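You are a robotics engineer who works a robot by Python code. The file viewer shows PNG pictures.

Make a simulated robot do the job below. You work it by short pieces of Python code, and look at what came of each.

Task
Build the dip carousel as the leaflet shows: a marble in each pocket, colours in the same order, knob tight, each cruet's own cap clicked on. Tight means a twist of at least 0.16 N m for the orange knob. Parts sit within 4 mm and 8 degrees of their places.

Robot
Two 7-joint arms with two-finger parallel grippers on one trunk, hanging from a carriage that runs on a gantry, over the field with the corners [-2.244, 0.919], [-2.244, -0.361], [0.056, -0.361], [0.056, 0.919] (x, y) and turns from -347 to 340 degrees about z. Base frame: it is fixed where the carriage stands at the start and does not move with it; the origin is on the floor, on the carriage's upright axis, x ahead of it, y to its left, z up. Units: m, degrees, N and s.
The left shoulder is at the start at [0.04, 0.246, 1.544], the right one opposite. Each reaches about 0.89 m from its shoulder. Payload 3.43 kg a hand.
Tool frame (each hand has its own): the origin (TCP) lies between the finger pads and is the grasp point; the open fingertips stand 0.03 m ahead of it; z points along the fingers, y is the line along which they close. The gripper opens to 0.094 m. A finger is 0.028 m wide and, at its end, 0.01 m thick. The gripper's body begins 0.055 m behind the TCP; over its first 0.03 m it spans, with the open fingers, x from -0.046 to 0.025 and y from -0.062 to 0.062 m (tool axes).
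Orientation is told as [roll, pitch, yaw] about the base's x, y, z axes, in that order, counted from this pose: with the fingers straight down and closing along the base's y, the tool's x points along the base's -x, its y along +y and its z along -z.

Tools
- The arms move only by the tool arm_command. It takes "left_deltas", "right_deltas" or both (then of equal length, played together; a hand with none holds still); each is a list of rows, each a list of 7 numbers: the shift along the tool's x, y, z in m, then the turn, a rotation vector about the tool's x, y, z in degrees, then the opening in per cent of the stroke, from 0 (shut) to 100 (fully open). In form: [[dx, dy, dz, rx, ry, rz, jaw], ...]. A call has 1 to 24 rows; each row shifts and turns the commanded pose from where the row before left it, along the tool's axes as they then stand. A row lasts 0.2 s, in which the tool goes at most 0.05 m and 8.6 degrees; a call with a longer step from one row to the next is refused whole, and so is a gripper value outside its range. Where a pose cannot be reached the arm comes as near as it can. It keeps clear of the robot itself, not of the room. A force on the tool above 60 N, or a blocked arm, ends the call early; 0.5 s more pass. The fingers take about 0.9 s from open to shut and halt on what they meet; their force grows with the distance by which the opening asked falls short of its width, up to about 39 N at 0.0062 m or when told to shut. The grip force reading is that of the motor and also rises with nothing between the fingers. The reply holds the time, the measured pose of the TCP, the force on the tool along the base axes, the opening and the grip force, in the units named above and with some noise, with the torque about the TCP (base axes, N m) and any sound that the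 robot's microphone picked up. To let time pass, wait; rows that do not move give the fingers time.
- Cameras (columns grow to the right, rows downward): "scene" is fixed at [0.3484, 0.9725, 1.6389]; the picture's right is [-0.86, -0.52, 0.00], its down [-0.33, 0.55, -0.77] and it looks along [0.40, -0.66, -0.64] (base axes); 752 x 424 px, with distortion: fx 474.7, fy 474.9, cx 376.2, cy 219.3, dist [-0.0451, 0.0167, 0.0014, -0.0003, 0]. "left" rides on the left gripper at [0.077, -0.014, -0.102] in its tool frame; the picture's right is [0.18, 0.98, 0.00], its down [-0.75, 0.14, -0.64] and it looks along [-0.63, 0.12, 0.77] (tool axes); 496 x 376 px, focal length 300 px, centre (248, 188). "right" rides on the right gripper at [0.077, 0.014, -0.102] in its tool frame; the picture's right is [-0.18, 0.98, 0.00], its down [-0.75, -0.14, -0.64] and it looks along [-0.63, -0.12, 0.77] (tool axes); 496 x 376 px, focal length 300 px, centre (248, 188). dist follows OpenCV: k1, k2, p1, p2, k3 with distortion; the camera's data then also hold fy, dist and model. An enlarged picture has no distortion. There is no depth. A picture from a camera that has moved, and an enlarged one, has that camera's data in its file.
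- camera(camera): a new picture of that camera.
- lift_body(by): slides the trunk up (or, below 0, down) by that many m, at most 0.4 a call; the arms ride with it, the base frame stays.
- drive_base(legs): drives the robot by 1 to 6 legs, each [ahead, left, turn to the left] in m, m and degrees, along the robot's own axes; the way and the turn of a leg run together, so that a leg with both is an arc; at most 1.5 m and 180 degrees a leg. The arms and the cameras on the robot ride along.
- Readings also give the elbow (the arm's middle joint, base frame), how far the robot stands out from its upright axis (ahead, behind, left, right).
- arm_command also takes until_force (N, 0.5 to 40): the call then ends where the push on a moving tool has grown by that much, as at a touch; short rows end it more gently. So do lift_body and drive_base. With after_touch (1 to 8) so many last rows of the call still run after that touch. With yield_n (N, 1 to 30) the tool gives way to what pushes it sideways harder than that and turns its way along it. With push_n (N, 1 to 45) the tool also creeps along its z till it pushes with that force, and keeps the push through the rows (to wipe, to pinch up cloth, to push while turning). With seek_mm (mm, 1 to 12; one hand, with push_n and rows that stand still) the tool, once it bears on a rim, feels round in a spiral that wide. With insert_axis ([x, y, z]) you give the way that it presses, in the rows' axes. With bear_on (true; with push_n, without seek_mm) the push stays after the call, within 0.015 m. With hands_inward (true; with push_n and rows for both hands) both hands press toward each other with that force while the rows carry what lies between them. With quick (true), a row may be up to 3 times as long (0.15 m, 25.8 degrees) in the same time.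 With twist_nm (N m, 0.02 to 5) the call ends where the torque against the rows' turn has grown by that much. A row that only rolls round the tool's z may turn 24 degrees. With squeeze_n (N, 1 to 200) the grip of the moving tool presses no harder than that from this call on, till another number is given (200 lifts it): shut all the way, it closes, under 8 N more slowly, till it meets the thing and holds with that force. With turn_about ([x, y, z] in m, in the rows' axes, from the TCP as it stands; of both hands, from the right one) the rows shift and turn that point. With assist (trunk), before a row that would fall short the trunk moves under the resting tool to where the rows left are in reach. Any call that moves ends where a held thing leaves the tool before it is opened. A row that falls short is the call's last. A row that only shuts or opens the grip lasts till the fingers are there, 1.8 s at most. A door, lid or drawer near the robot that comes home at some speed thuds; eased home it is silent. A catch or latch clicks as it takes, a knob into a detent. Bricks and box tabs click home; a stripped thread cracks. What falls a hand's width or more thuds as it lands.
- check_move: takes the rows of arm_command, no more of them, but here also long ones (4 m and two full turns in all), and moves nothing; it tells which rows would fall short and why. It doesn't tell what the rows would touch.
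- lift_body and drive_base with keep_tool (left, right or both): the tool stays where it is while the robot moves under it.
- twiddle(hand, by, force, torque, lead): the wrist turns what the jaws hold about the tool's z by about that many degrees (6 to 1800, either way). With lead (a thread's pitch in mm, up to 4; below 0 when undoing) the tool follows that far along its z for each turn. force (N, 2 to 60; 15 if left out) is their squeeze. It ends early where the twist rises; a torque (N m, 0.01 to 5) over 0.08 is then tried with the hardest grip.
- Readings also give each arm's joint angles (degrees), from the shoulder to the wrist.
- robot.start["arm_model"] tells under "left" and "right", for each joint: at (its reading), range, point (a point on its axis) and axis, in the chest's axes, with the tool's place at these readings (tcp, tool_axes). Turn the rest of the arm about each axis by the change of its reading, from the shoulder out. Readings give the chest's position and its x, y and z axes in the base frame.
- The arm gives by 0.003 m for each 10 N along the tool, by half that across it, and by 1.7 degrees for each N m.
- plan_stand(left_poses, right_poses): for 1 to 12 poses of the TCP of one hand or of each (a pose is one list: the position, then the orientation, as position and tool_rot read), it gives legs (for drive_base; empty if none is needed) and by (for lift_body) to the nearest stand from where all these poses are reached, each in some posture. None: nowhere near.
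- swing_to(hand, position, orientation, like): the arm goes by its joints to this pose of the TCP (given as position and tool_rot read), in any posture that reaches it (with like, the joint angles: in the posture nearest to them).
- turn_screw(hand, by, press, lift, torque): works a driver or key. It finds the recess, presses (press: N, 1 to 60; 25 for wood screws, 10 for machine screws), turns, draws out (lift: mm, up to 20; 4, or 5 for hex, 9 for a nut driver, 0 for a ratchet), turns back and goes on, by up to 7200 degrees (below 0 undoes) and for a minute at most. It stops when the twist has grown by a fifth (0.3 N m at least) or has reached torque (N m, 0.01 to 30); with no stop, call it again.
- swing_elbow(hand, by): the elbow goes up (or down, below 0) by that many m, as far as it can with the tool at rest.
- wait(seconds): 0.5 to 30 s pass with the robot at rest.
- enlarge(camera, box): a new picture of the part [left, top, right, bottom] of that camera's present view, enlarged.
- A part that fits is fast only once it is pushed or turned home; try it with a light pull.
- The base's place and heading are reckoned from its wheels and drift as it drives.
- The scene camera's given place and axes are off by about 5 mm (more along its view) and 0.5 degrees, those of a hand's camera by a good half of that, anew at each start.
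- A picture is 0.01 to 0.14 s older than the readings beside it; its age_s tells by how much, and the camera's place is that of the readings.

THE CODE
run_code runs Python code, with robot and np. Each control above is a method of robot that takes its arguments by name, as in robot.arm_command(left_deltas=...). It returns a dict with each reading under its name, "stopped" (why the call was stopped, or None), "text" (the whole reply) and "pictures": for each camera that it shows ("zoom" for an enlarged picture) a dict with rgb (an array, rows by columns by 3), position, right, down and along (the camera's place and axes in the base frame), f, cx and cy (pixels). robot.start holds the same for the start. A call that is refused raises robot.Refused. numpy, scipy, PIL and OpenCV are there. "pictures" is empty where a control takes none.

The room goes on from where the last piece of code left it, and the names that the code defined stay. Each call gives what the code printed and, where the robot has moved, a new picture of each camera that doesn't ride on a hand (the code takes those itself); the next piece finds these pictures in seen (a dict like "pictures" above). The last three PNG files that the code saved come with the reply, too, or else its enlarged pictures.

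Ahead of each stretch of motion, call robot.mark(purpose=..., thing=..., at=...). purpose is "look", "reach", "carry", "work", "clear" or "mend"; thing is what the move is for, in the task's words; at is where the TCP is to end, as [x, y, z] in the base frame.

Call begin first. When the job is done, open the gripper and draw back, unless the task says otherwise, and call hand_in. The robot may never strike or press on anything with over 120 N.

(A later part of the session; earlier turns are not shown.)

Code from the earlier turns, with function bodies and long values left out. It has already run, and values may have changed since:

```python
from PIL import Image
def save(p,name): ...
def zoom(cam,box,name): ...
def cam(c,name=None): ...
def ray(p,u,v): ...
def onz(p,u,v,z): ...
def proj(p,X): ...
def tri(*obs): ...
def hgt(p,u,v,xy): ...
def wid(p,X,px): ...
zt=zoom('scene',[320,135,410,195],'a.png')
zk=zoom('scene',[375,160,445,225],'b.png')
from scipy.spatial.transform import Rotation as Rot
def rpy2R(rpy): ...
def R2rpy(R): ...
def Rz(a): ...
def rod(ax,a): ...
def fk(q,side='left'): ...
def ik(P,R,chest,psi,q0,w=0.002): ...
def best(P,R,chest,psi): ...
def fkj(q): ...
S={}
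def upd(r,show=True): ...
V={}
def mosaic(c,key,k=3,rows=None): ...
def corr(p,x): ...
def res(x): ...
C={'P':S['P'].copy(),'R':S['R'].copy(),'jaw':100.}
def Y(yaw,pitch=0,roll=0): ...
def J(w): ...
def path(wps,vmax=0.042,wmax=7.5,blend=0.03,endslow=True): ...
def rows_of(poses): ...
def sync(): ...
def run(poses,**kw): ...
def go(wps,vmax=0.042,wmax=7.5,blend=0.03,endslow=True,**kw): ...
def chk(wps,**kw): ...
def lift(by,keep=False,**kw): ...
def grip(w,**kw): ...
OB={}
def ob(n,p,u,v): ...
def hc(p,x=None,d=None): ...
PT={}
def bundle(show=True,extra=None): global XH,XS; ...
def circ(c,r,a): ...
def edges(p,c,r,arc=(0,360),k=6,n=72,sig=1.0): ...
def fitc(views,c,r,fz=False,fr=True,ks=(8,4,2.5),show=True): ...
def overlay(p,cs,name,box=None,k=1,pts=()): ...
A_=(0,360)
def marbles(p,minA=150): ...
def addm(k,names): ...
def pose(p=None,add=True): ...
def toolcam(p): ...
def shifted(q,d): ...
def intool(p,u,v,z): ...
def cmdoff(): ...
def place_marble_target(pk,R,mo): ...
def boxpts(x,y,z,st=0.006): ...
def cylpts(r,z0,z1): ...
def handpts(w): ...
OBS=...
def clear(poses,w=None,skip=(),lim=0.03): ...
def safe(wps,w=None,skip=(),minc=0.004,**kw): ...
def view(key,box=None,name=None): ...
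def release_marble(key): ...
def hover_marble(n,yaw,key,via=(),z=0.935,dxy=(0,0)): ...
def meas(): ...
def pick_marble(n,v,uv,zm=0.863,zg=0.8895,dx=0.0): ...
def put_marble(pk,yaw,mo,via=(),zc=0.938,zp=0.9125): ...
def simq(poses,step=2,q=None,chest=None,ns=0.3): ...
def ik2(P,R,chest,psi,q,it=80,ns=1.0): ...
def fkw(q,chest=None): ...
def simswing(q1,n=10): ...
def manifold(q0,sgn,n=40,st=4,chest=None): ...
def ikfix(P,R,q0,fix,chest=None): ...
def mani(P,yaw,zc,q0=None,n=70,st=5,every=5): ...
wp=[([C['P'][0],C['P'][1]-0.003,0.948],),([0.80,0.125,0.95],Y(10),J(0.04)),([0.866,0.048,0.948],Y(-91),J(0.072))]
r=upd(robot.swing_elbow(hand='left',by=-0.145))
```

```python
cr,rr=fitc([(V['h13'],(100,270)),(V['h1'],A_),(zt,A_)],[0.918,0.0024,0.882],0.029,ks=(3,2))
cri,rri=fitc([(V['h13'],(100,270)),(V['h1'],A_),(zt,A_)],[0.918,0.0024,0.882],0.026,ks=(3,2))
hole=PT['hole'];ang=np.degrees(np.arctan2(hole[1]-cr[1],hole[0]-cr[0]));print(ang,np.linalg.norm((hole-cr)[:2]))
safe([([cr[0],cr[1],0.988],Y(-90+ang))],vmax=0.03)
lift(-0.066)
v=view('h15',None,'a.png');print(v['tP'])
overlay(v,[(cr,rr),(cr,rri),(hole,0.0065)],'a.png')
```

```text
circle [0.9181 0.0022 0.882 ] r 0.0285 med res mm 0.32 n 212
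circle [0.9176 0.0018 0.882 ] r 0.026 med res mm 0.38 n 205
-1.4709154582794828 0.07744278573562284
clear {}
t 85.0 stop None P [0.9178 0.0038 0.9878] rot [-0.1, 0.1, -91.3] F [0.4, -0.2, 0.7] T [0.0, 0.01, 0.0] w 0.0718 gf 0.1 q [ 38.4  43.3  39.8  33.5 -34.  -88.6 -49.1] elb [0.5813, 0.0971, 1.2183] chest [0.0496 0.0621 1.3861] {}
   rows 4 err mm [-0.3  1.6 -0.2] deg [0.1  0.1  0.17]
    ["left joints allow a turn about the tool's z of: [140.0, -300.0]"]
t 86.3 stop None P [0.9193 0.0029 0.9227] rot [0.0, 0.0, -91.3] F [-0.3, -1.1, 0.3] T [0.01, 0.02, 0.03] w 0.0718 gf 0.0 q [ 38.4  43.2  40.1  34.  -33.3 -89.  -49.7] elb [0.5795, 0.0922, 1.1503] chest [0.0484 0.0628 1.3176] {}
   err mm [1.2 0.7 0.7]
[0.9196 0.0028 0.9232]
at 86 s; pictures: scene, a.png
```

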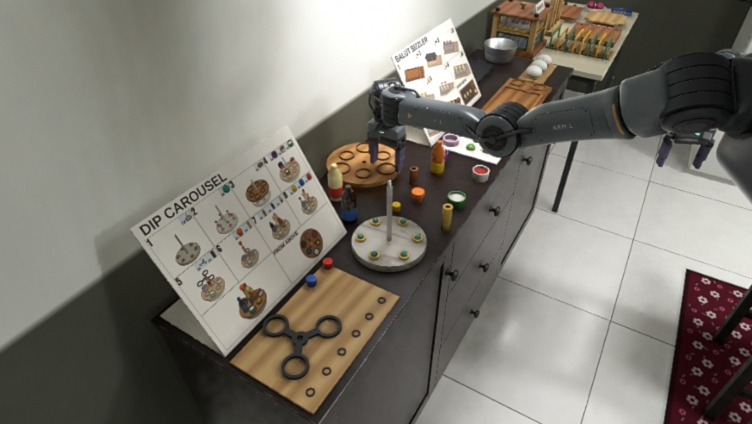

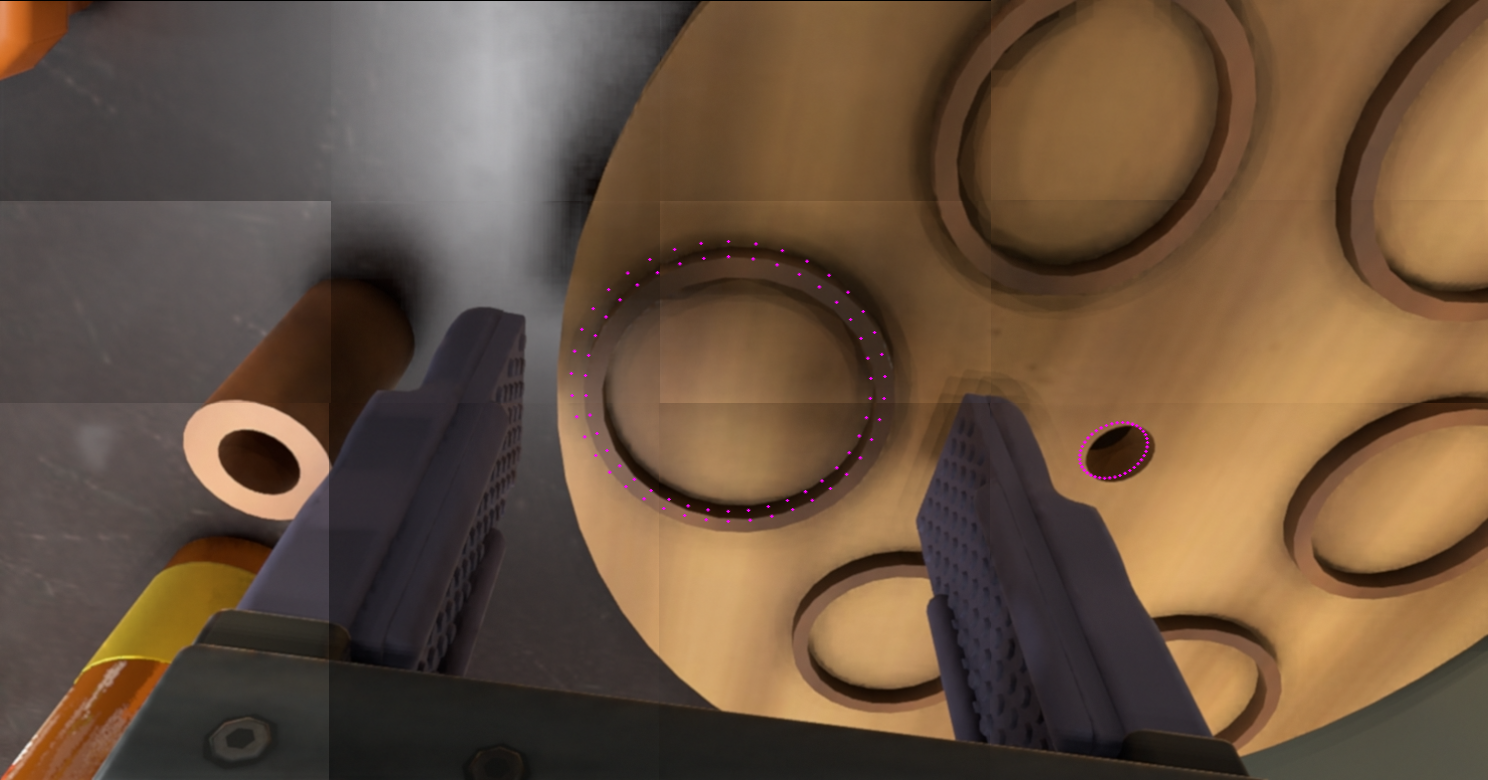

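```python
v=V['h15']
ob('hole','h15',1119,452);ob('brown','h15',258,461)
c0=onz(hc(v),741,385,0.883)
c1,r1=fitc([(v,(170,370))],c0,0.0285,ks=(6,3,2))
c2,r2=fitc([(v,A_)],c1,0.025,ks=(5,3,2))
ch,rh=fitc([(v,A_)],onz(hc(v),1119,452,0.877),0.0065,ks=(4,2))
c3,r3=fitc([(v,(110,230))],[0.9955,0.0,0.877],0.110,fr=False,ks=(15,6,3))
overlay(v,[(c1,r1),(c2,r2),(ch,rh),(c3,r3)],'a.png',box=[480,150,1250,750],k=1.8)
print(tri(*[(hc(p),a,b) for p,a,b in OB['hole']]))
for c in (c1,c2,ch): print(v['tR'].T@(c-v['tP']))
```

```text
circle [0.92   0.0039 0.883 ] r 0.0283 med res mm 0.18 n 50
circle [0.9199 0.004  0.883 ] r 0.025 med res mm 0.11 n 56
circle [ 0.9972 -0.0003  0.877 ] r 0.0066 med res mm 0.02 n 72
circle [ 0.9963 -0.0005  0.877 ] r 0.11 med res mm 0.08 n 50
(array([0.9959, 0.0004, 0.8773]), [0.0008, 0.001, 0.0008, 0.0006])
[0.0011 0.0004 0.0402]
[0.0011 0.0002 0.0402]
[-0.0015  0.0776  0.0462]
at 86 s; pictures: a.png
```

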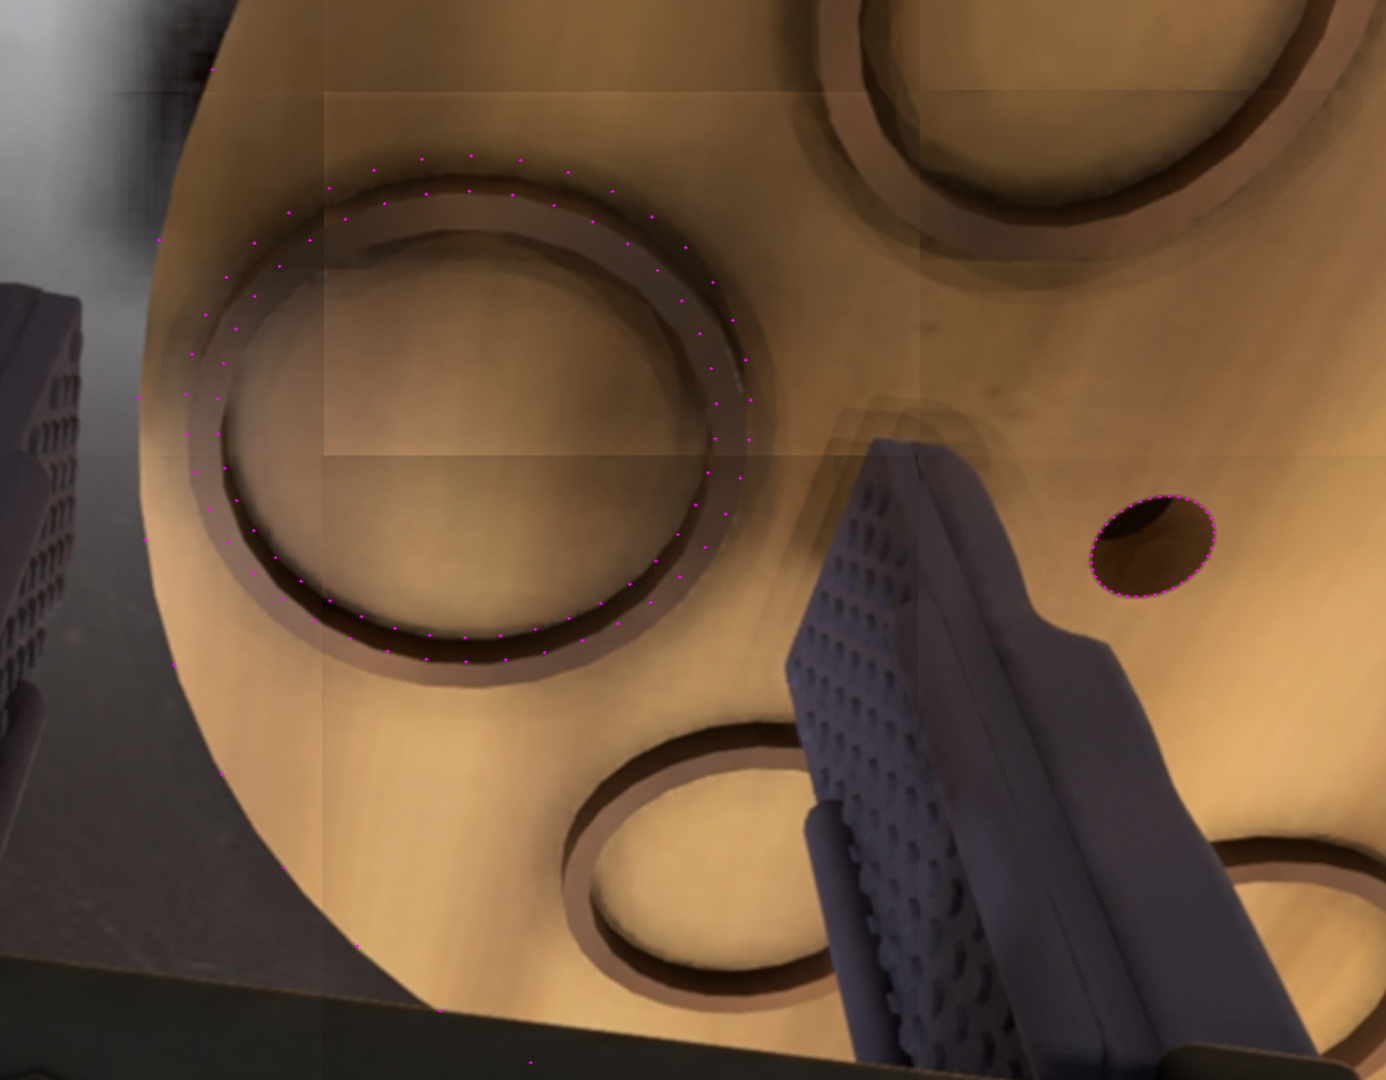

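```python
def touch(z0,z1,step=0.001,force=2.0,back=0.0007,xy=None,R=None,**kw):
    xy=C['P'][:2] if xy is None else np.array(xy[:2]);R=C['R'] if R is None else R
    ps=path([(np.r_[xy,z0],R)],vmax=0.012) if abs(C['P'][2]-z0)>1e-4 else []
    n=int(np.ceil((z0-z1)/step));ps+=[(np.r_[xy,z0-step*(i+1)],R,C['jaw']) for i in range(n)]
    if back: ps.append((ps[-1][0]+[0,0,back],R,C['jaw']));kw['after_touch']=1
    assert len(ps)<=24,len(ps)
    r=run(ps,until_force=force,**kw);hit='touch' in r['text'] or bool(r['stopped'])
    if hit: C['P']=np.r_[xy,meas()[2]];C['R']=R
    return hit
t=C['P']+C['R']@np.array([-0.0017,0.0002,0])
print(touch(0.912,0.903,xy=t),C['P'])
z=zoom('left',[150,80,400,200],'a.png');z=zoom('scene',[355,145,425,195],'b.png')
```

```text
t 89.6 stop None P [0.9183 0.0006 0.9097] rot [0.0, 0.1, -91.3] F [0.6, 0.0, 0.2] T [0.02, 0.02, 0.03] w 0.0718 gf 0.1 q [ 38.6  43.5  38.2  31.2 -31.5 -86.1 -50.8] elb [0.581, 0.0941, 1.1513] chest [0.0483 0.0629 1.3175] {}
   rows 14 err mm [0.  0.1 7. ] deg [ 0.1  -0.    0.17]
    ["left joints allow a turn about the tool's z of: [130.0, -290.0]", 'a touch in row 10; it went on from row 14']
True [0.9183 0.0005 0.9086]
{'position': array([0.9047, 0.0795, 1.0075]), 'right': array([0.9867, 0.1627, 0.    ]), 'down': array([ 0.1248, -0.7569,  0.6414]), 'along': array([ 0.1043, -0.633 , -0.7672]), 'f': 595.8, 'cx': 194.4, 'cy': 283.2, 'age_s': 0.047} (376, 496, 3)
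{'position': array([0.3484, 0.9725, 1.6389]), 'right': array([-0.8554, -0.518 ,  0.    ]), 'down': array([-0.3329,  0.5497, -0.7662]), 'along': array([ 0.3969, -0.6554, -0.6426]), 'f': 3977.9, 'cx': 260.1, 'cy': 624.0, 'age_s': 0.069} (421, 752, 3)
at 90 s; pictures: scene, a.png, b.png
```

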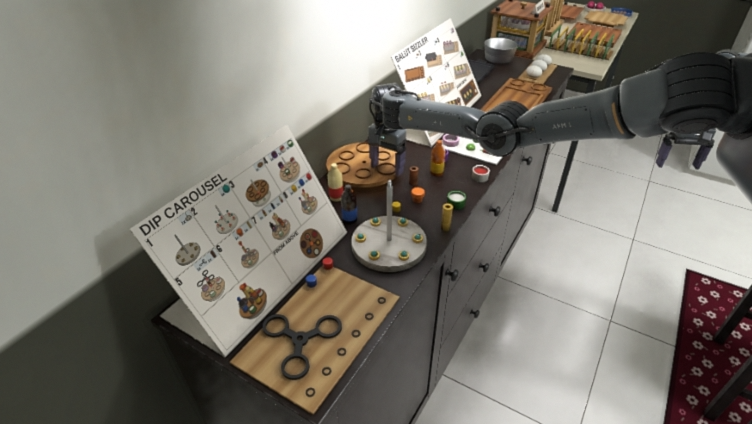

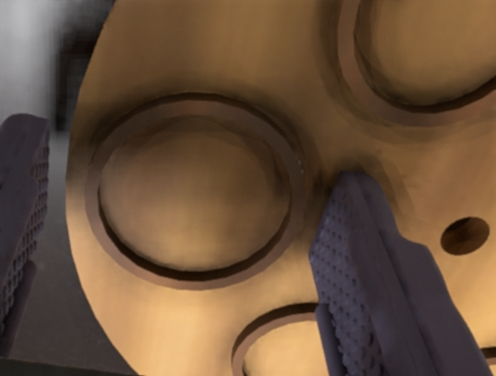

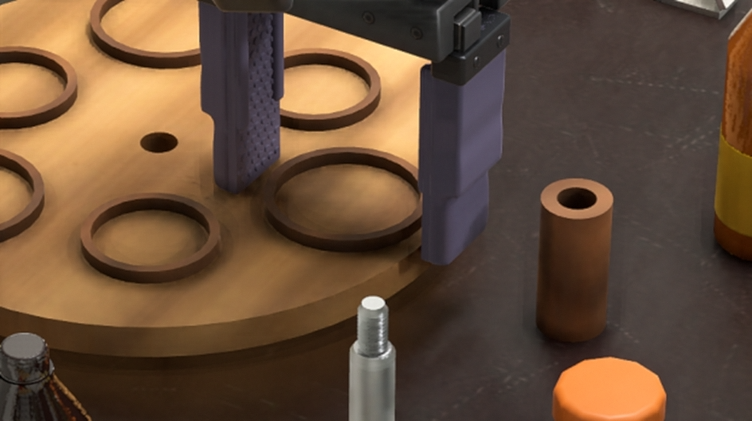

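```python
z=robot.enlarge(camera='left',box=[150,80,400,200])['pictures']['zoom']
a=intool(z,85,190,0.0267);b=intool(z,306,200,0.0267);hh=intool(z,465,236,0.0317);print(a,b,(a+b)/2,hh)
dy=hh[1]-0.0775;print(dy)
run([(C['P']+C['R']@np.array([0,0.0018,0]),C['R'],J(0.064))])
r=grip(0,squeeze_n=200)
z=zoom('left',[150,80,400,200],'a.png');z=zoom('scene',[355,145,425,195],'b.png')
```

```text
[-0.0023 -0.0266  0.0267] [0.0055 0.0296 0.0267] [0.0016 0.0015 0.0267] [-0.0003  0.0787  0.0317]
0.001160323852862452
t 90.3 stop None P [0.9194 0.0014 0.907 ] rot [0.0, 0.1, -91.3] F [-0.1, 0.3, 0.3] T [-0.01, 0.01, 0.01] w 0.0635 gf 0.1 q [ 39.3  43.9  37.4  30.  -30.7 -85.5 -51.4] elb [0.5847, 0.0909, 1.1538] chest [0.0481 0.063  1.3175] {}
   rows 1 err mm [-0.7  1.  -1.6] deg [ 0.1  -0.    0.17]
    ["left joints allow a turn about the tool's z of: [130.0, -290.0]"]
t 91.4 stop None P [0.9195 0.0014 0.9071] rot [0.1, 0.0, -91.4] F [0.9, -0.1, 0.3] T [-0.02, -0.02, -0.07] w 0.054 gf 38.7 q [ 39.3  43.9  37.4  30.  -30.8 -85.5 -51.5] elb [0.5847, 0.0909, 1.1538] chest [0.0482 0.063  1.3176] {}
   rows 1 err mm [-0.6  1.  -1.5] deg [-0.   -0.1   0.07]
    ["left joints allow a turn about the tool's z of: [130.0, -290.0]"]
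{'position': array([0.9072, 0.079 , 1.0087]), 'right': array([ 0.9871,  0.1599, -0.001 ]), 'down': array([ 0.1234, -0.7576,  0.641 ]), 'along': array([ 0.1018, -0.6328, -0.7675]), 'f': 595.8, 'cx': 194.4, 'cy': 283.2, 'age_s': 0.034} (376, 496, 3)
{'position': array([0.3484, 0.9725, 1.6389]), 'right': array([-0.8554, -0.518 ,  0.    ]), 'down': array([-0.3329,  0.5497, -0.7662]), 'along': array([ 0.3969, -0.6554, -0.6426]), 'f': 3977.9, 'cx': 260.1, 'cy': 624.0, 'age_s': 0.123} (421, 752, 3)
at 91 s; pictures: scene, a.png, b.png
```

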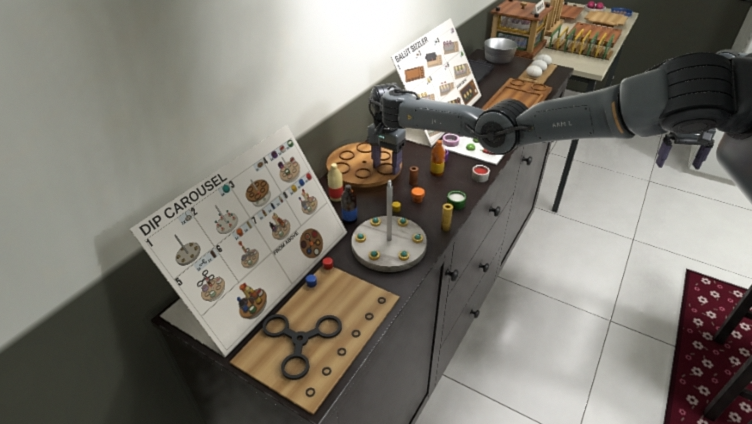

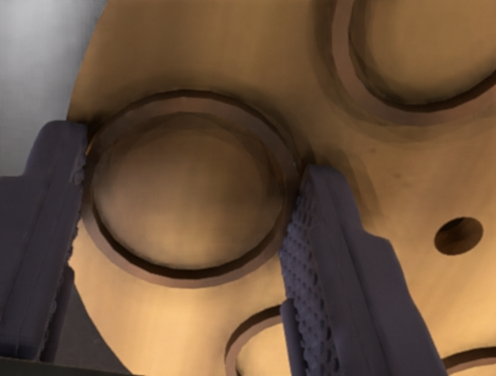

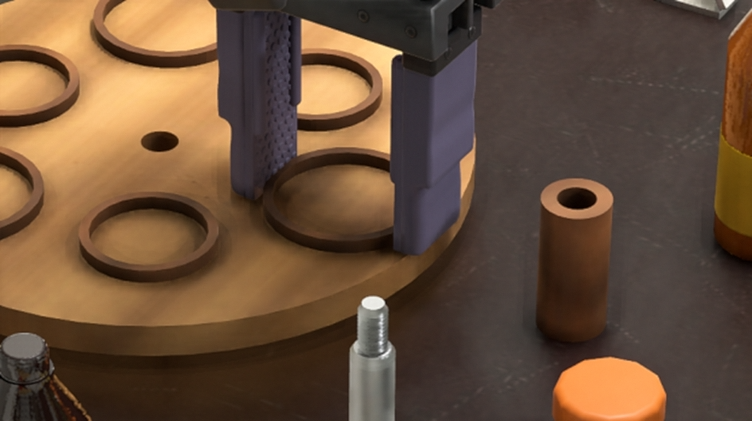

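```python
z_g=robot.enlarge(camera='left',box=[150,80,400,200])['pictures']['zoom']
robot.mark(purpose='carry',thing='tray',at=[0.690,0.249,0.928])
run([(C['P']+[0,0,d],C['R'],0) for d in (0.002,0.005,0.009,0.012,0.012,0.012,0.012)])
print(S['r']['text'][:400])
z=zoom('left',[150,80,400,200],'a.png');z=zoom('scene',[320,130,420,200],'b.png')
```

```text
t 93.5 stop None P [ 0.9203 -0.0001  0.9202] rot [-0.1, -0.1, -91.6] F [-0.6, 0.1, -3.2] T [0.0, 0.25, -0.01] w 0.054 gf 38.5 q [ 39.6  43.8  38.6  31.7 -32.3 -87.7 -50.6] elb [0.5847, 0.0909, 1.1538] chest [0.048  0.063  1.3181] {}
   rows 7 err mm [ 0.2 -0.5 -0.4] deg [-0.1   0.1  -0.13]
    ["left joints allow a turn about the tool's z of: [130.0, -290.0]"]
t: 93.5
left_position: [0.9203, -0.0001, 0.9202]
left_tool_rot: [-0.1, -0.1, -91.6]
left_force: [-0.6, 0.1, -3.2]
left_mean force: [-0.13, 0.31, -3.16]
left_torque: [0.0, 0.25, -0.01]
left_gripper_width: 0.054
left_finger_force: 38.5
left_joint angles: [39.6, 43.8, 38.6, 31.7, -32.3, -87.7, -50.6]
left_elbow: [0.5847, 0.0909, 1.1538]
right_position: [0.2025, -0.4461, 0.9104]
right_tool_rot: [-0.1,
{'position': array([0.9057, 0.0791, 1.0206]), 'right': array([ 0.9872,  0.1594, -0.0042]), 'down': array([ 0.1248, -0.7557,  0.6428]), 'along': array([ 0.0994, -0.6351, -0.766 ]), 'f': 595.8, 'cx': 194.4, 'cy': 283.2, 'age_s': 0.039} (376, 496, 3)
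{'position': array([0.3484, 0.9725, 1.6389]), 'right': array([-0.8554, -0.518 ,  0.    ]), 'down': array([-0.3329,  0.5497, -0.7662]), 'along': array([ 0.3969, -0.6554, -0.6426]), 'f': 2842.8, 'cx': 413.2, 'cy': 535.9, 'age_s': 0.094} (421, 752, 3)
at 94 s; pictures: scene, a.png, b.png
```

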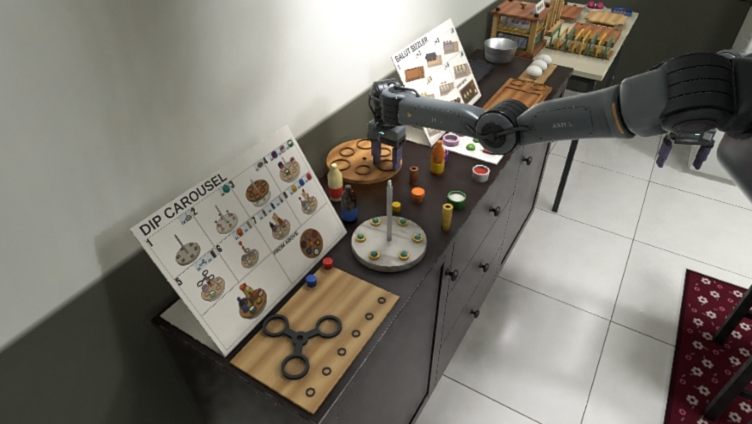

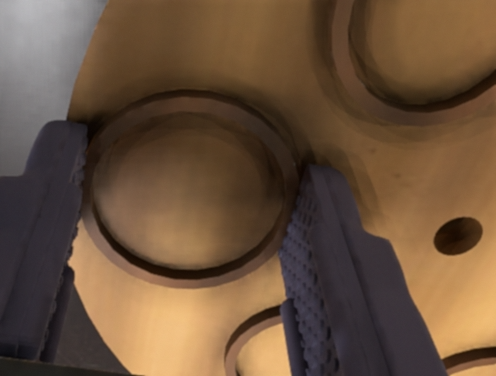

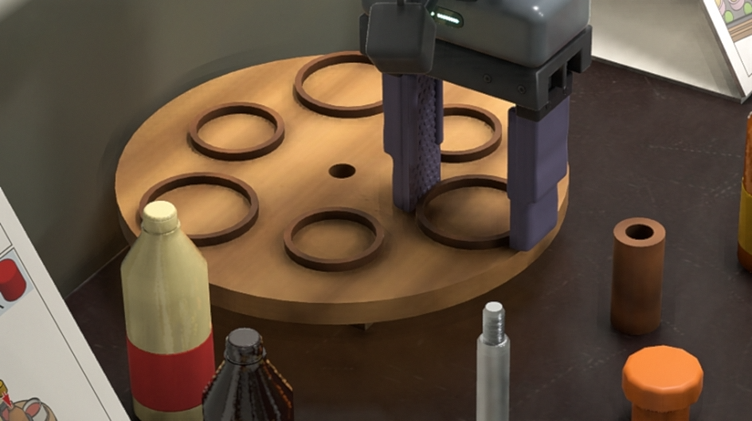

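```python
lift(0.265)
v=view('h16',None,'a.png')
ch,rh=fitc([(v,A_)],onz(hc(v),*((np.array([458,236])-[194.4,283.2])/595.8*v['f']+[v['cx'],v['cy']]),v['tP'][2]-0.0318),0.0065,ks=(4,2))
HOLE=v['tR'].T@(ch-v['tP']);print(HOLE,R2rpy(v['tR']))
POST=np.array([0.7677,0.2475]);OBS['post']=(*POST,0.006,1.042)
R=Y(-91.5);t=POST-(R@HOLE)[:2];print(t)
wp=[([t[0]+0.015,t[1]-0.016,1.112],R),([t[0],t[1],1.098],R)]
chk(wp,vmax=0.028);simq(path(wp,vmax=0.028))
zs=zoom('scene',[300,110,440,230],'b.png')
```

```text
t 97.1 stop None P [ 0.9196 -0.0006  1.185 ] rot [-0.1, 0.0, -91.5] F [-0.2, -0.9, -3.2] T [0.0, 0.23, -0.03] w 0.054 gf 38.6 q [ 39.7  44.   38.6  31.8 -33.4 -88.  -49.5] elb [0.5824, 0.0922, 1.4196] chest [0.0472 0.0631 1.5803] {}
   err mm [-0.5 -1.  -0.6]
circle [ 0.9942 -0.001   1.1538] r 0.0065 med res mm 0.03 n 72
[-0.0001  0.0755  0.0317] [ -0.0858  -0.0591 -91.4339]
[0.6922 0.2496]
every row is in reach
0 [0.911 0.01  1.182] [ 36.  42.  43.  37. -38. -90. -47.] 0.0 0.0 elb [0.57 0.1  1.4 ] j5 [0.855 0.065 1.372]
2 [0.874 0.051 1.17 ] [ 27.  35.  58.  53. -49. -98. -43.] 0.0 0.0 elb [0.54 0.11 1.35] j5 [0.823 0.109 1.349]
4 [0.838 0.091 1.157] [  22.   28.   69.   65.  -55. -104.  -45.] 0.0 0.0 elb [0.5  0.11 1.32] j5 [0.786 0.146 1.328]
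6 [0.801 0.131 1.144] [  19.   22.   78.   75.  -57. -107.  -50.] 0.0 0.0 elb [0.47 0.11 1.3 ] j5 [0.745 0.18  1.311]
8 [0.764 0.171 1.132] [  17.   16.   85.   83.  -57. -108.  -57.] 0.0 0.0 elb [0.44 0.11 1.28] j5 [0.703 0.213 1.297]
10 [0.728 0.211 1.119] [  14.   12.   92.   89.  -56. -108.  -65.] 0.0 0.0 elb [0.41 0.11 1.27] j5 [0.661 0.245 1.285]
12 [0.697 0.244 1.103] [  12.    9.   97.   92.  -55. -106.  -71.] 0.0 0.0 elb [0.39 0.11 1.26] j5 [0.627 0.271 1.271]
13 [0.692 0.25  1.098] [  11.    9.   97.   92.  -54. -105.  -72.] 0.0 0.0 elb [0.38 0.12 1.26] j5 [0.621 0.275 1.268]
{'position': array([0.3484, 0.9725, 1.6389]), 'right': array([-0.8554, -0.518 ,  0.    ]), 'down': array([-0.3329,  0.5497, -0.7662]), 'along': array([ 0.3969, -0.6554, -0.6426]), 'f': 1657.9, 'cx': 397.6, 'cy': 383.1, 'age_s': 0.092} (421, 752, 3)
at 97 s; pictures: scene, a.png, b.png
```

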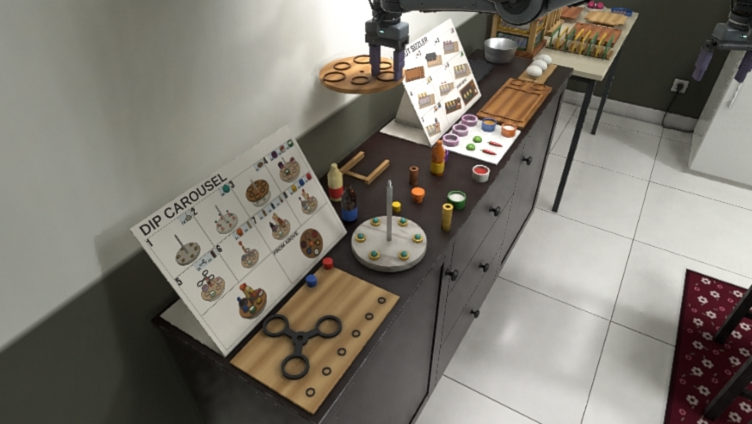

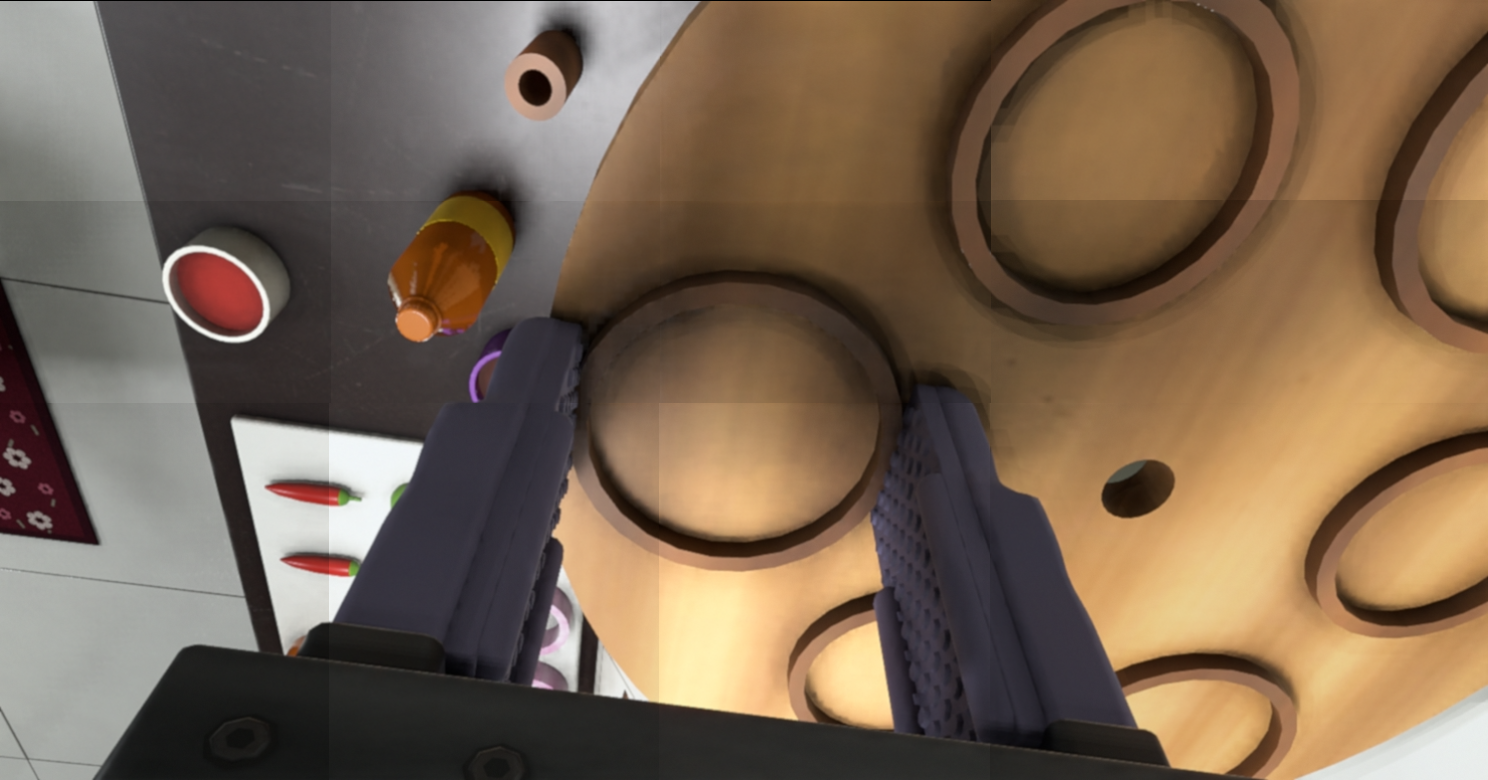

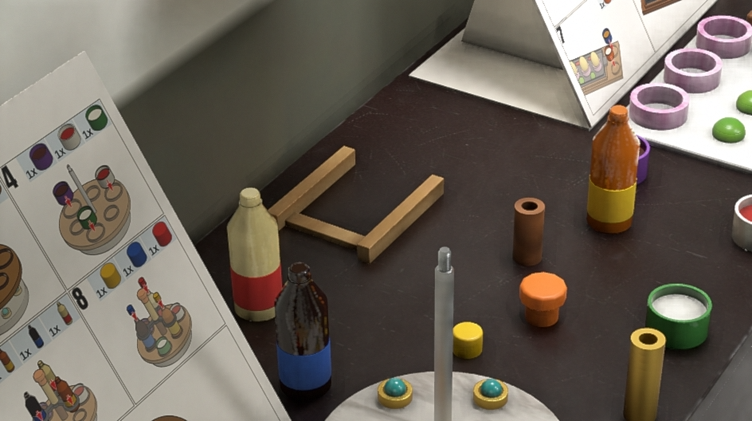

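```python
def holefit(show=False):
    z=robot.enlarge(camera='left',box=[330,120,430,200])['pictures']['zoom'];P,R=pose(z,False);z['tP'],z['tR']=P,R
    c,r=fitc([(z,A_)],P+R@HOLE,0.0065,ks=(10,5,3),show=False);return R.T@(c-P),r,z
for zz_ in (z_g,z):
    P,R=pose(zz_,False);c,r=fitc([(zz_,A_)],P+R@np.array([0,0.0765,0.0317]),0.0065,ks=(4,2),show=False);print(R.T@(c-P),r)
print(holefit()[:2])
z_n=robot.enlarge(camera='left',box=[150,80,400,200])['pictures']['zoom']
P,R=pose(z_n,False);c,r=fitc([(z_n,A_)],P+R@np.array([0,0.0765,0.0317]),0.0065,ks=(4,2),show=False);print(R.T@(c-P),r)
Image.fromarray(np.hstack([z_g['rgb'],z_n['rgb']]).astype('uint8')).resize((1488,564)).save('a.png')
```

```text
[-0.0007  0.0768  0.0317] 0.006501535793515038
[-0.      0.0765  0.0317] 0.0065
(array([-0.0001,  0.0754,  0.0317]), np.float64(0.006534392105178805))
[-0.      0.0754  0.0317] 0.006404687339862228
at 97 s; pictures: a.png
```

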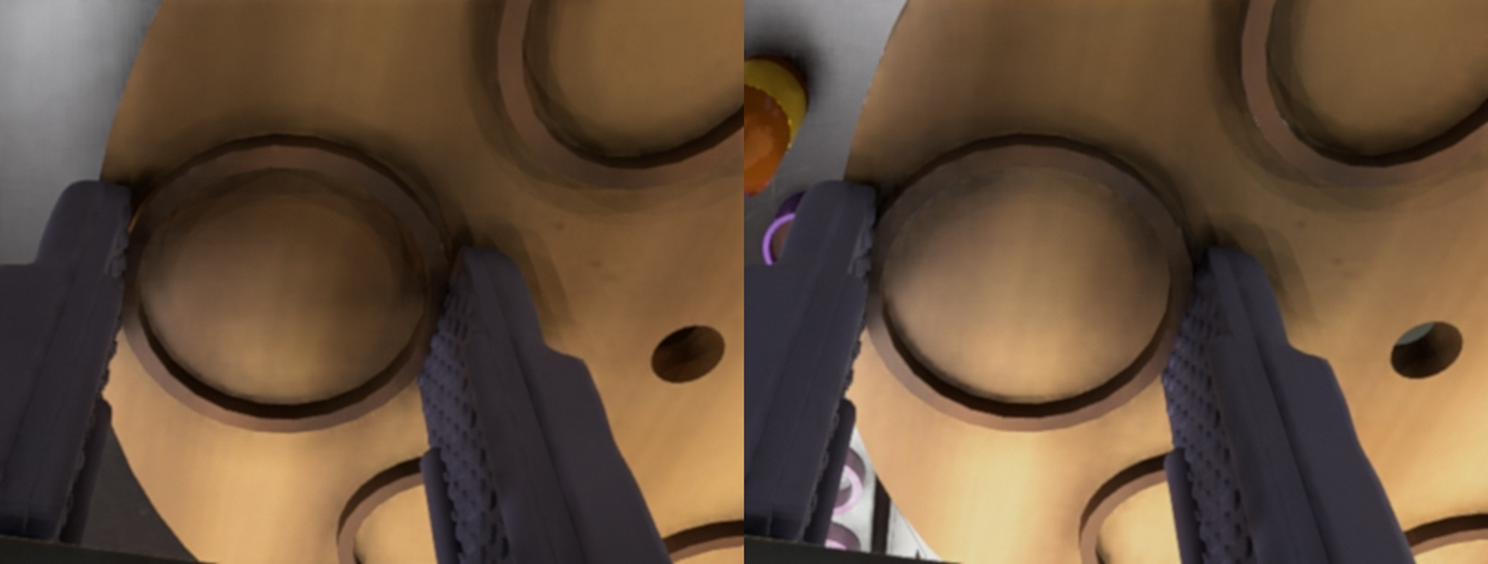

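```python
HOLE=np.array([-0.0007,0.0766,0.0335])
R=Y(-91.5);t=POST-(R@HOLE)[:2];print(t)
go([([t[0]+0.015,t[1]-0.016,1.112],R),([t[0],t[1],1.097],R)],vmax=0.03)
h,r_,z=holefit();print(h,r_,z['tP'],R2rpy(z['tR']));save(z,'a.png')
zs=zoom('scene',[345,140,445,215],'b.png')
```

```text
[0.6911 0.2502]
t 100.2 stop None P [0.6904 0.2505 1.0968] rot [0.0, -0.1, -91.5] F [-0.1, 0.8, -3.2] T [0.0, 0.27, -0.01] w 0.054 gf 38.7 q [  13.6   10.3  101.5   89.7  -65.4 -107.   -64.5] elb [0.3971, 0.1096, 1.2582] chest [0.0473 0.063  1.5803] {}
   rows 13 err mm [-0.7  0.3 -0.2] deg [-0.1  0.  -0. ]
    ["left joints allow a turn about the tool's z of: [120.0, -50.0]"]
[-0.0014  0.0767  0.0335] 0.006621032603618779 [0.6907 0.2502 1.0969] [ -0.1035  -0.1287 -91.4166]
{'position': array([0.3484, 0.9725, 1.6389]), 'right': array([-0.8554, -0.518 ,  0.    ]), 'down': array([-0.3329,  0.5497, -0.7662]), 'along': array([ 0.3969, -0.6554, -0.6426]), 'f': 2656.5, 'cx': 270.3, 'cy': 444.6, 'age_s': 0.092} (421, 752, 3)
at 100 s; pictures: scene, a.png, b.png
```

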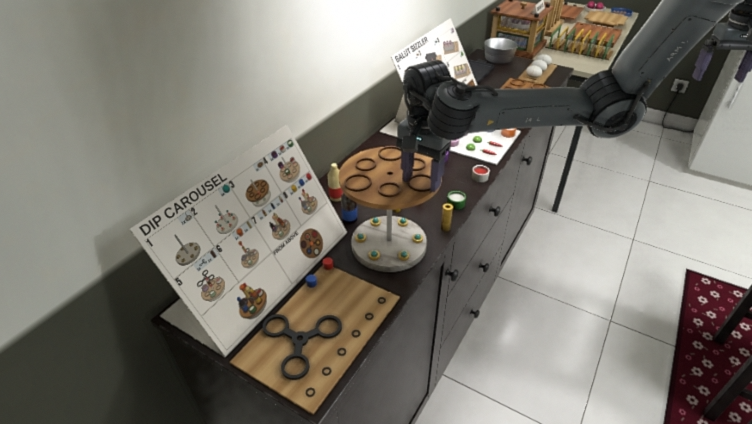

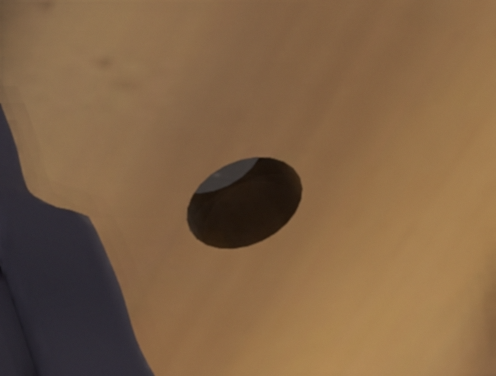

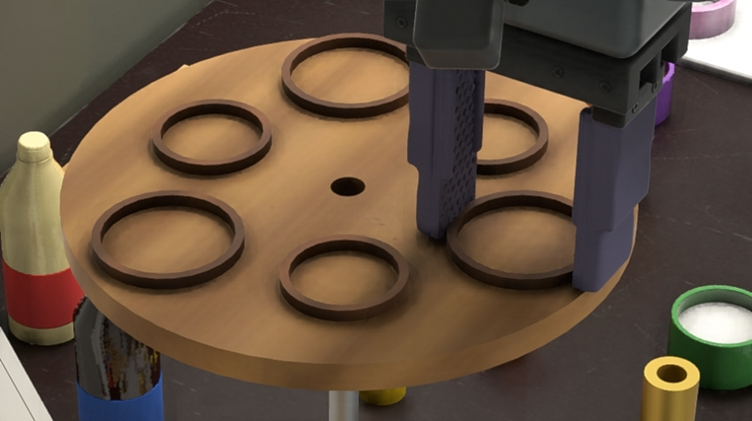

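```python
X,e=tri((hc(z),*proj(hc(z),z['tP']+z['tR']@h)),(hc(zs),348,186));print('hole',X,e)
tip_s=onz(hc(zk),244,137,1.0415);print('tip by scene',tip_s,'hole by scene',onz(hc(zs),348,186,1.0969-0.0335), 'hole by hand',z['tP']+z['tR']@h)
print(proj(hc(zs),[[*POST,0.96],[*POST,1.0634]]))
```

```text
hole [0.7678 0.246  1.0618] [0.0004, 0.0004]
tip by scene [0.7676 0.2474 1.0415] hole by scene [0.7662 0.2483 1.0634] hole by hand [0.7673 0.2469 1.0633]
[[343.8364 394.5549]
 [345.4896 183.7432]]
at 100 s; pictures: none, as the robot has not moved
```

```python
xy=C['P'][:2]+[0.0003,0.0005]
ps=[(np.r_[xy,C['P'][2]-d],C['R'],0) for d in (0.003,0.007,0.011,0.015,0.019,0.023,0.026,0.029,0.033,0.037,0.042)]
r=run(ps,until_force=3)
z=zoom('left',[330,120,430,200],'a.png');zs=zoom('scene',[345,150,445,225],'b.png')
```

```text
t 102.3 stop stopped in row 8 (left hand): the force on the tool changed by as much as was asked; the commanded pose now lies on the row's line, as far along as the tool got P [0.6914 0.251  1.0736] rot [0.0, -0.1, -91.4] F [0.1, -0.9, -1.8] T [-0.04, 0.14, -0.03] w 0.054 gf 38.9 q [   8.9   10.2   98.3   86.   -64.8 -101.3  -61.1] elb [0.3865, 0.1325, 1.2565] chest [0.0473 0.063  1.5803] {}
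   rows 11 err mm [-0.   0.3 18.6] deg [-0.1  0.   0.1]
    ["left joints allow a turn about the tool's z of: [120.0, -340.0]", "stopped in row 8 (left hand): the force on the tool changed by as much as was asked; the commanded pose now lies on the row's line, as far along as the tool got"]
{'position': array([0.6779, 0.3297, 1.1727]), 'right': array([0.9873, 0.1585, 0.0013]), 'down': array([ 0.1205, -0.7562,  0.6432]), 'along': array([ 0.103 , -0.6349, -0.7656]), 'f': 1411.4, 'cx': -372.4, 'cy': 319.6, 'age_s': 0.028} (376, 496, 3)
{'position': array([0.3484, 0.9725, 1.6389]), 'right': array([-0.8554, -0.518 ,  0.    ]), 'down': array([-0.3329,  0.5497, -0.7662]), 'along': array([ 0.3969, -0.6554, -0.6426]), 'f': 2656.5, 'cx': 270.5, 'cy': 388.6, 'age_s': 0.083} (421, 752, 3)
at 102 s; pictures: scene, a.png, b.png
```

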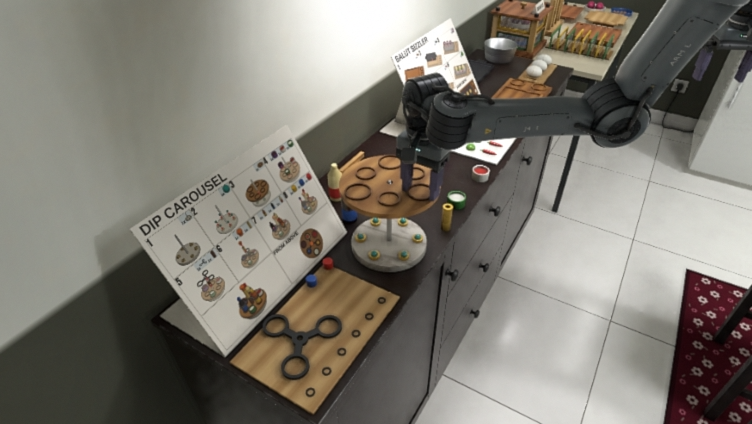

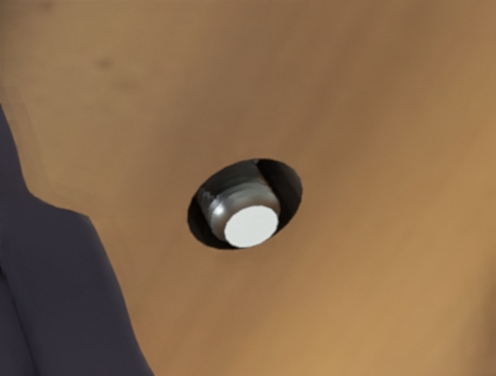

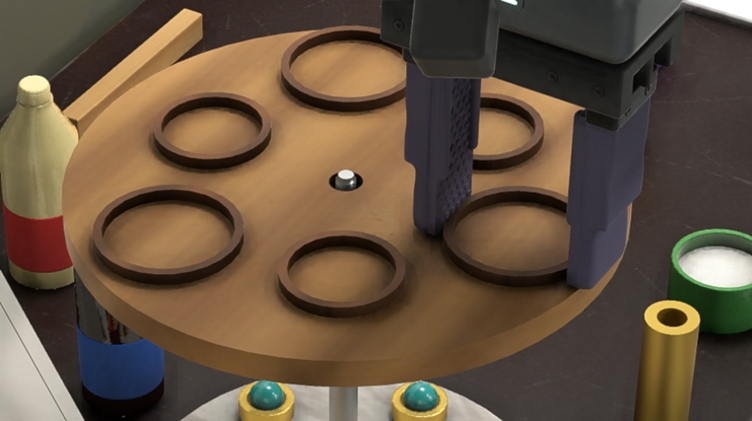

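```python
q=hc(z);qs=hc(zs)
Xh,eh=tri((q,245,204),(qs,346,181.5));Xt,et=tri((q,251,226.5),(qs,346,173.5));print(Xh,eh,Xt,et,(Xt-Xh)*1000)
zs2_=zoom('scene',[378,172,402,192],'b.png')
```

```text
[0.7675 0.2477 1.0387] [0.0002, 0.0002] [0.7682 0.2462 1.0412] [0.0001, 0.0001] [ 0.7423 -1.4965  2.4815]
{'position': array([0.3484, 0.9725, 1.6389]), 'right': array([-0.8554, -0.518 ,  0.    ]), 'down': array([-0.3329,  0.5497, -0.7662]), 'along': array([ 0.3969, -0.6554, -0.6426]), 'f': 7003.6, 'cx': 172.0, 'cy': 760.8, 'age_s': 0.083} (421, 752, 3)
at 102 s; pictures: b.png
```

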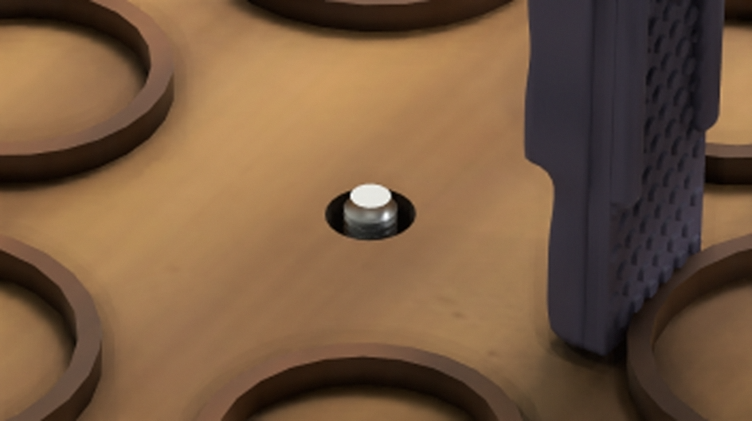

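```python
def run(poses,**kw):
    for i in range(0,len(poses),24):
        ch=poses[i:i+24];P0=C['P'].copy();r=upd(robot.arm_command(left_deltas=rows_of(ch),**kw))
        extra=[l for l in r['text'].split('\n') if not l.startswith(('t:','left_','right_','trunk tr','robot x','stands','chest','stopped in'))]
        if r['stopped']:
            pts=[P0]+[c[0] for c in ch];bst=None
            for k in range(len(ch)):
                d=pts[k+1]-pts[k];tt=np.clip((S['P']-pts[k])@d/(d@d+1e-12),0,1);X=pts[k]+tt*d;e=np.linalg.norm(X-S['P'])
                if bst is None or e<bst[0]: bst=(e,X,ch[k])
            C['P']=bst[1].copy();C['jaw']=bst[2][2]
            C['R']=bst[2][1].copy() if Rot.from_matrix(bst[2][1]@S['R'].T).magnitude()<0.015 else S['R'].copy()
            print('   ',extra);return r
        C['P'],C['R'],C['jaw']=ch[-1][0].copy(),ch[-1][1].copy(),ch[-1][2]
        print('   rows',len(ch),'err mm',((S['P']-C['P'])*1000).round(1),'deg',np.degrees(Rot.from_matrix(S['R']@C['R'].T).as_rotvec()).round(2),r.get('left_mean force',''),extra)
    return r
C['P'][:2]=xy;C['R']=Y(-91.5)
xy=xy+[0.0009,-0.0016]
ps=[(np.r_[xy,C['P'][2]+0.0003],C['R'],0)]*2+[(np.r_[xy,C['P'][2]-d],C['R'],0) for d in (0.002,0.005,0.009,0.014,0.019,0.024)]
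r=run(ps,until_force=4)
z=zoom('left',[330,120,430,200],'a.png');zs=zoom('scene',[345,160,445,235],'b.png')
```

```text
t 104.4 stop None P [0.6926 0.2488 1.0494] rot [-0.1, -0.1, -91.4] F [0.2, 0.4, -2.9] T [0.02, 0.23, 0.02] w 0.054 gf 38.5 q [  3.8  10.4  93.3  82.  -62.8 -95.  -57.6] elb [0.3796, 0.1568, 1.2537] chest [0.0473 0.063  1.5803] {}
   rows 8 err mm [ 0.3 -0.3 -0.2] deg [-0.1  0.1  0.1]  ["left joints allow a turn about the tool's z of: [130.0, -340.0]"]
{'position': array([0.68  , 0.3273, 1.1492]), 'right': array([ 0.9867,  0.1622, -0.0019]), 'down': array([ 0.1254, -0.7554,  0.6432]), 'along': array([ 0.1028, -0.6349, -0.7658]), 'f': 1411.4, 'cx': -372.4, 'cy': 319.6, 'age_s': 0.033} (376, 496, 3)
{'position': array([0.3484, 0.9725, 1.6389]), 'right': array([-0.8554, -0.518 ,  0.    ]), 'down': array([-0.3329,  0.5497, -0.7662]), 'along': array([ 0.3969, -0.6554, -0.6426]), 'f': 2656.5, 'cx': 270.5, 'cy': 332.5, 'age_s': 0.121} (421, 752, 3)
at 104 s; pictures: scene, a.png, b.png
```

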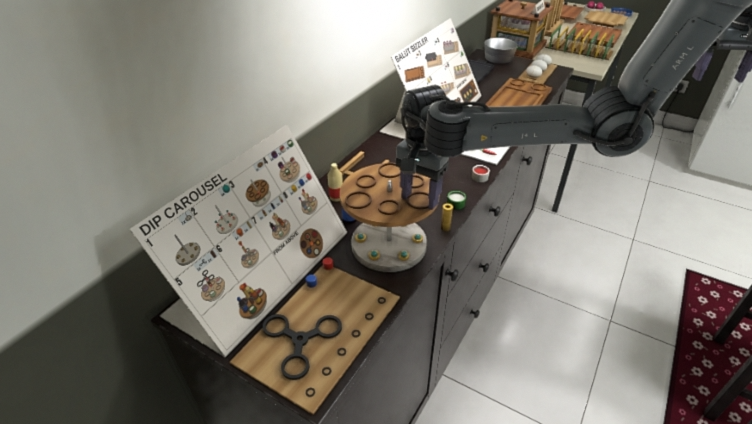

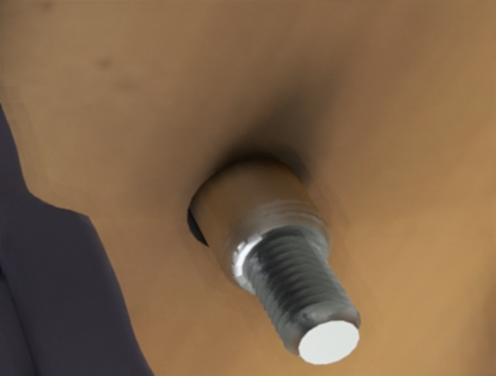

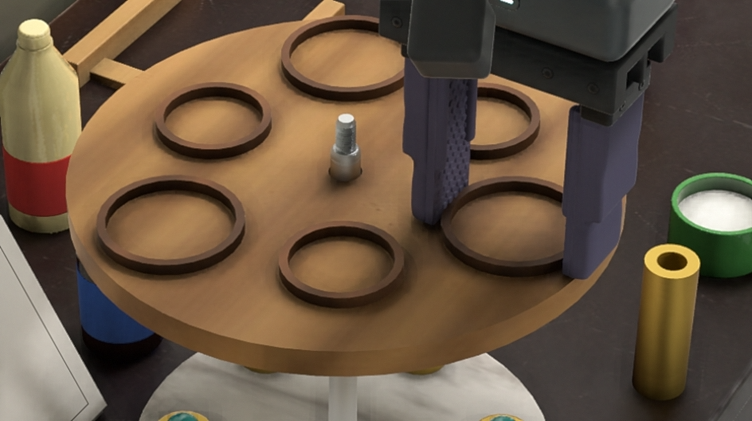

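```python
r=lift(-0.105,until_force=4)
if not r['stopped']:
    z0=C['P'][2];ps=[(C['P']-[0,0,d],C['R'],0) for d in (0.004,0.008,0.010,0.012,0.0135,0.015,0.0165,0.018,0.0195,0.021)]
    r=run(ps,until_force=3.5)
z=zoom('left',[250,80,450,230],'a.png');zs=zoom('scene',[330,180,460,285],'b.png')
```

```text
t 111.4 stop None P [0.6923 0.2498 0.9456] rot [0.0, 0.0, -91.3] F [0.6, 1.7, -3.0] T [0.06, 0.22, 0.04] w 0.054 gf 39.3 q [  3.8  10.6  93.4  81.7 -64.1 -94.9 -56.4] elb [0.3779, 0.1554, 1.1503] chest [0.0472 0.0634 1.4764] {}
   err mm [-0.   0.7  1. ]
t 113.5 stop stopped in row 8 (left hand): the force on the tool changed by as much as was asked; the commanded pose now lies on the row's line, as far along as the tool got P [0.6924 0.2485 0.9296] rot [0.5, 0.1, -91.3] F [-0.2, -0.2, -2.5] T [0.02, 0.08, 0.03] w 0.054 gf 39.2 q [  0.4  10.7  89.9  79.9 -62.2 -90.2 -54.8] elb [0.3695, 0.1733, 1.1498] chest [0.0473 0.0634 1.4764] {}
    ["left joints allow a turn about the tool's z of: [140.0, -350.0]"]
{'position': array([0.6774, 0.3266, 1.0311]), 'right': array([0.9869, 0.1608, 0.0088]), 'down': array([ 0.1179, -0.7583,  0.6413]), 'along': array([ 0.1098, -0.6319, -0.7673]), 'f': 744.7, 'cx': -5.0, 'cy': 269.8, 'age_s': 0.039} (376, 496, 3)
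{'position': array([0.3484, 0.9725, 1.6389]), 'right': array([-0.8554, -0.518 ,  0.    ]), 'down': array([-0.3329,  0.5497, -0.7662]), 'along': array([ 0.3969, -0.6554, -0.6426]), 'f': 1899.0, 'cx': 300.4, 'cy': 157.5, 'age_s': 0.062} (421, 752, 3)
at 114 s; pictures: scene, a.png, b.png
```

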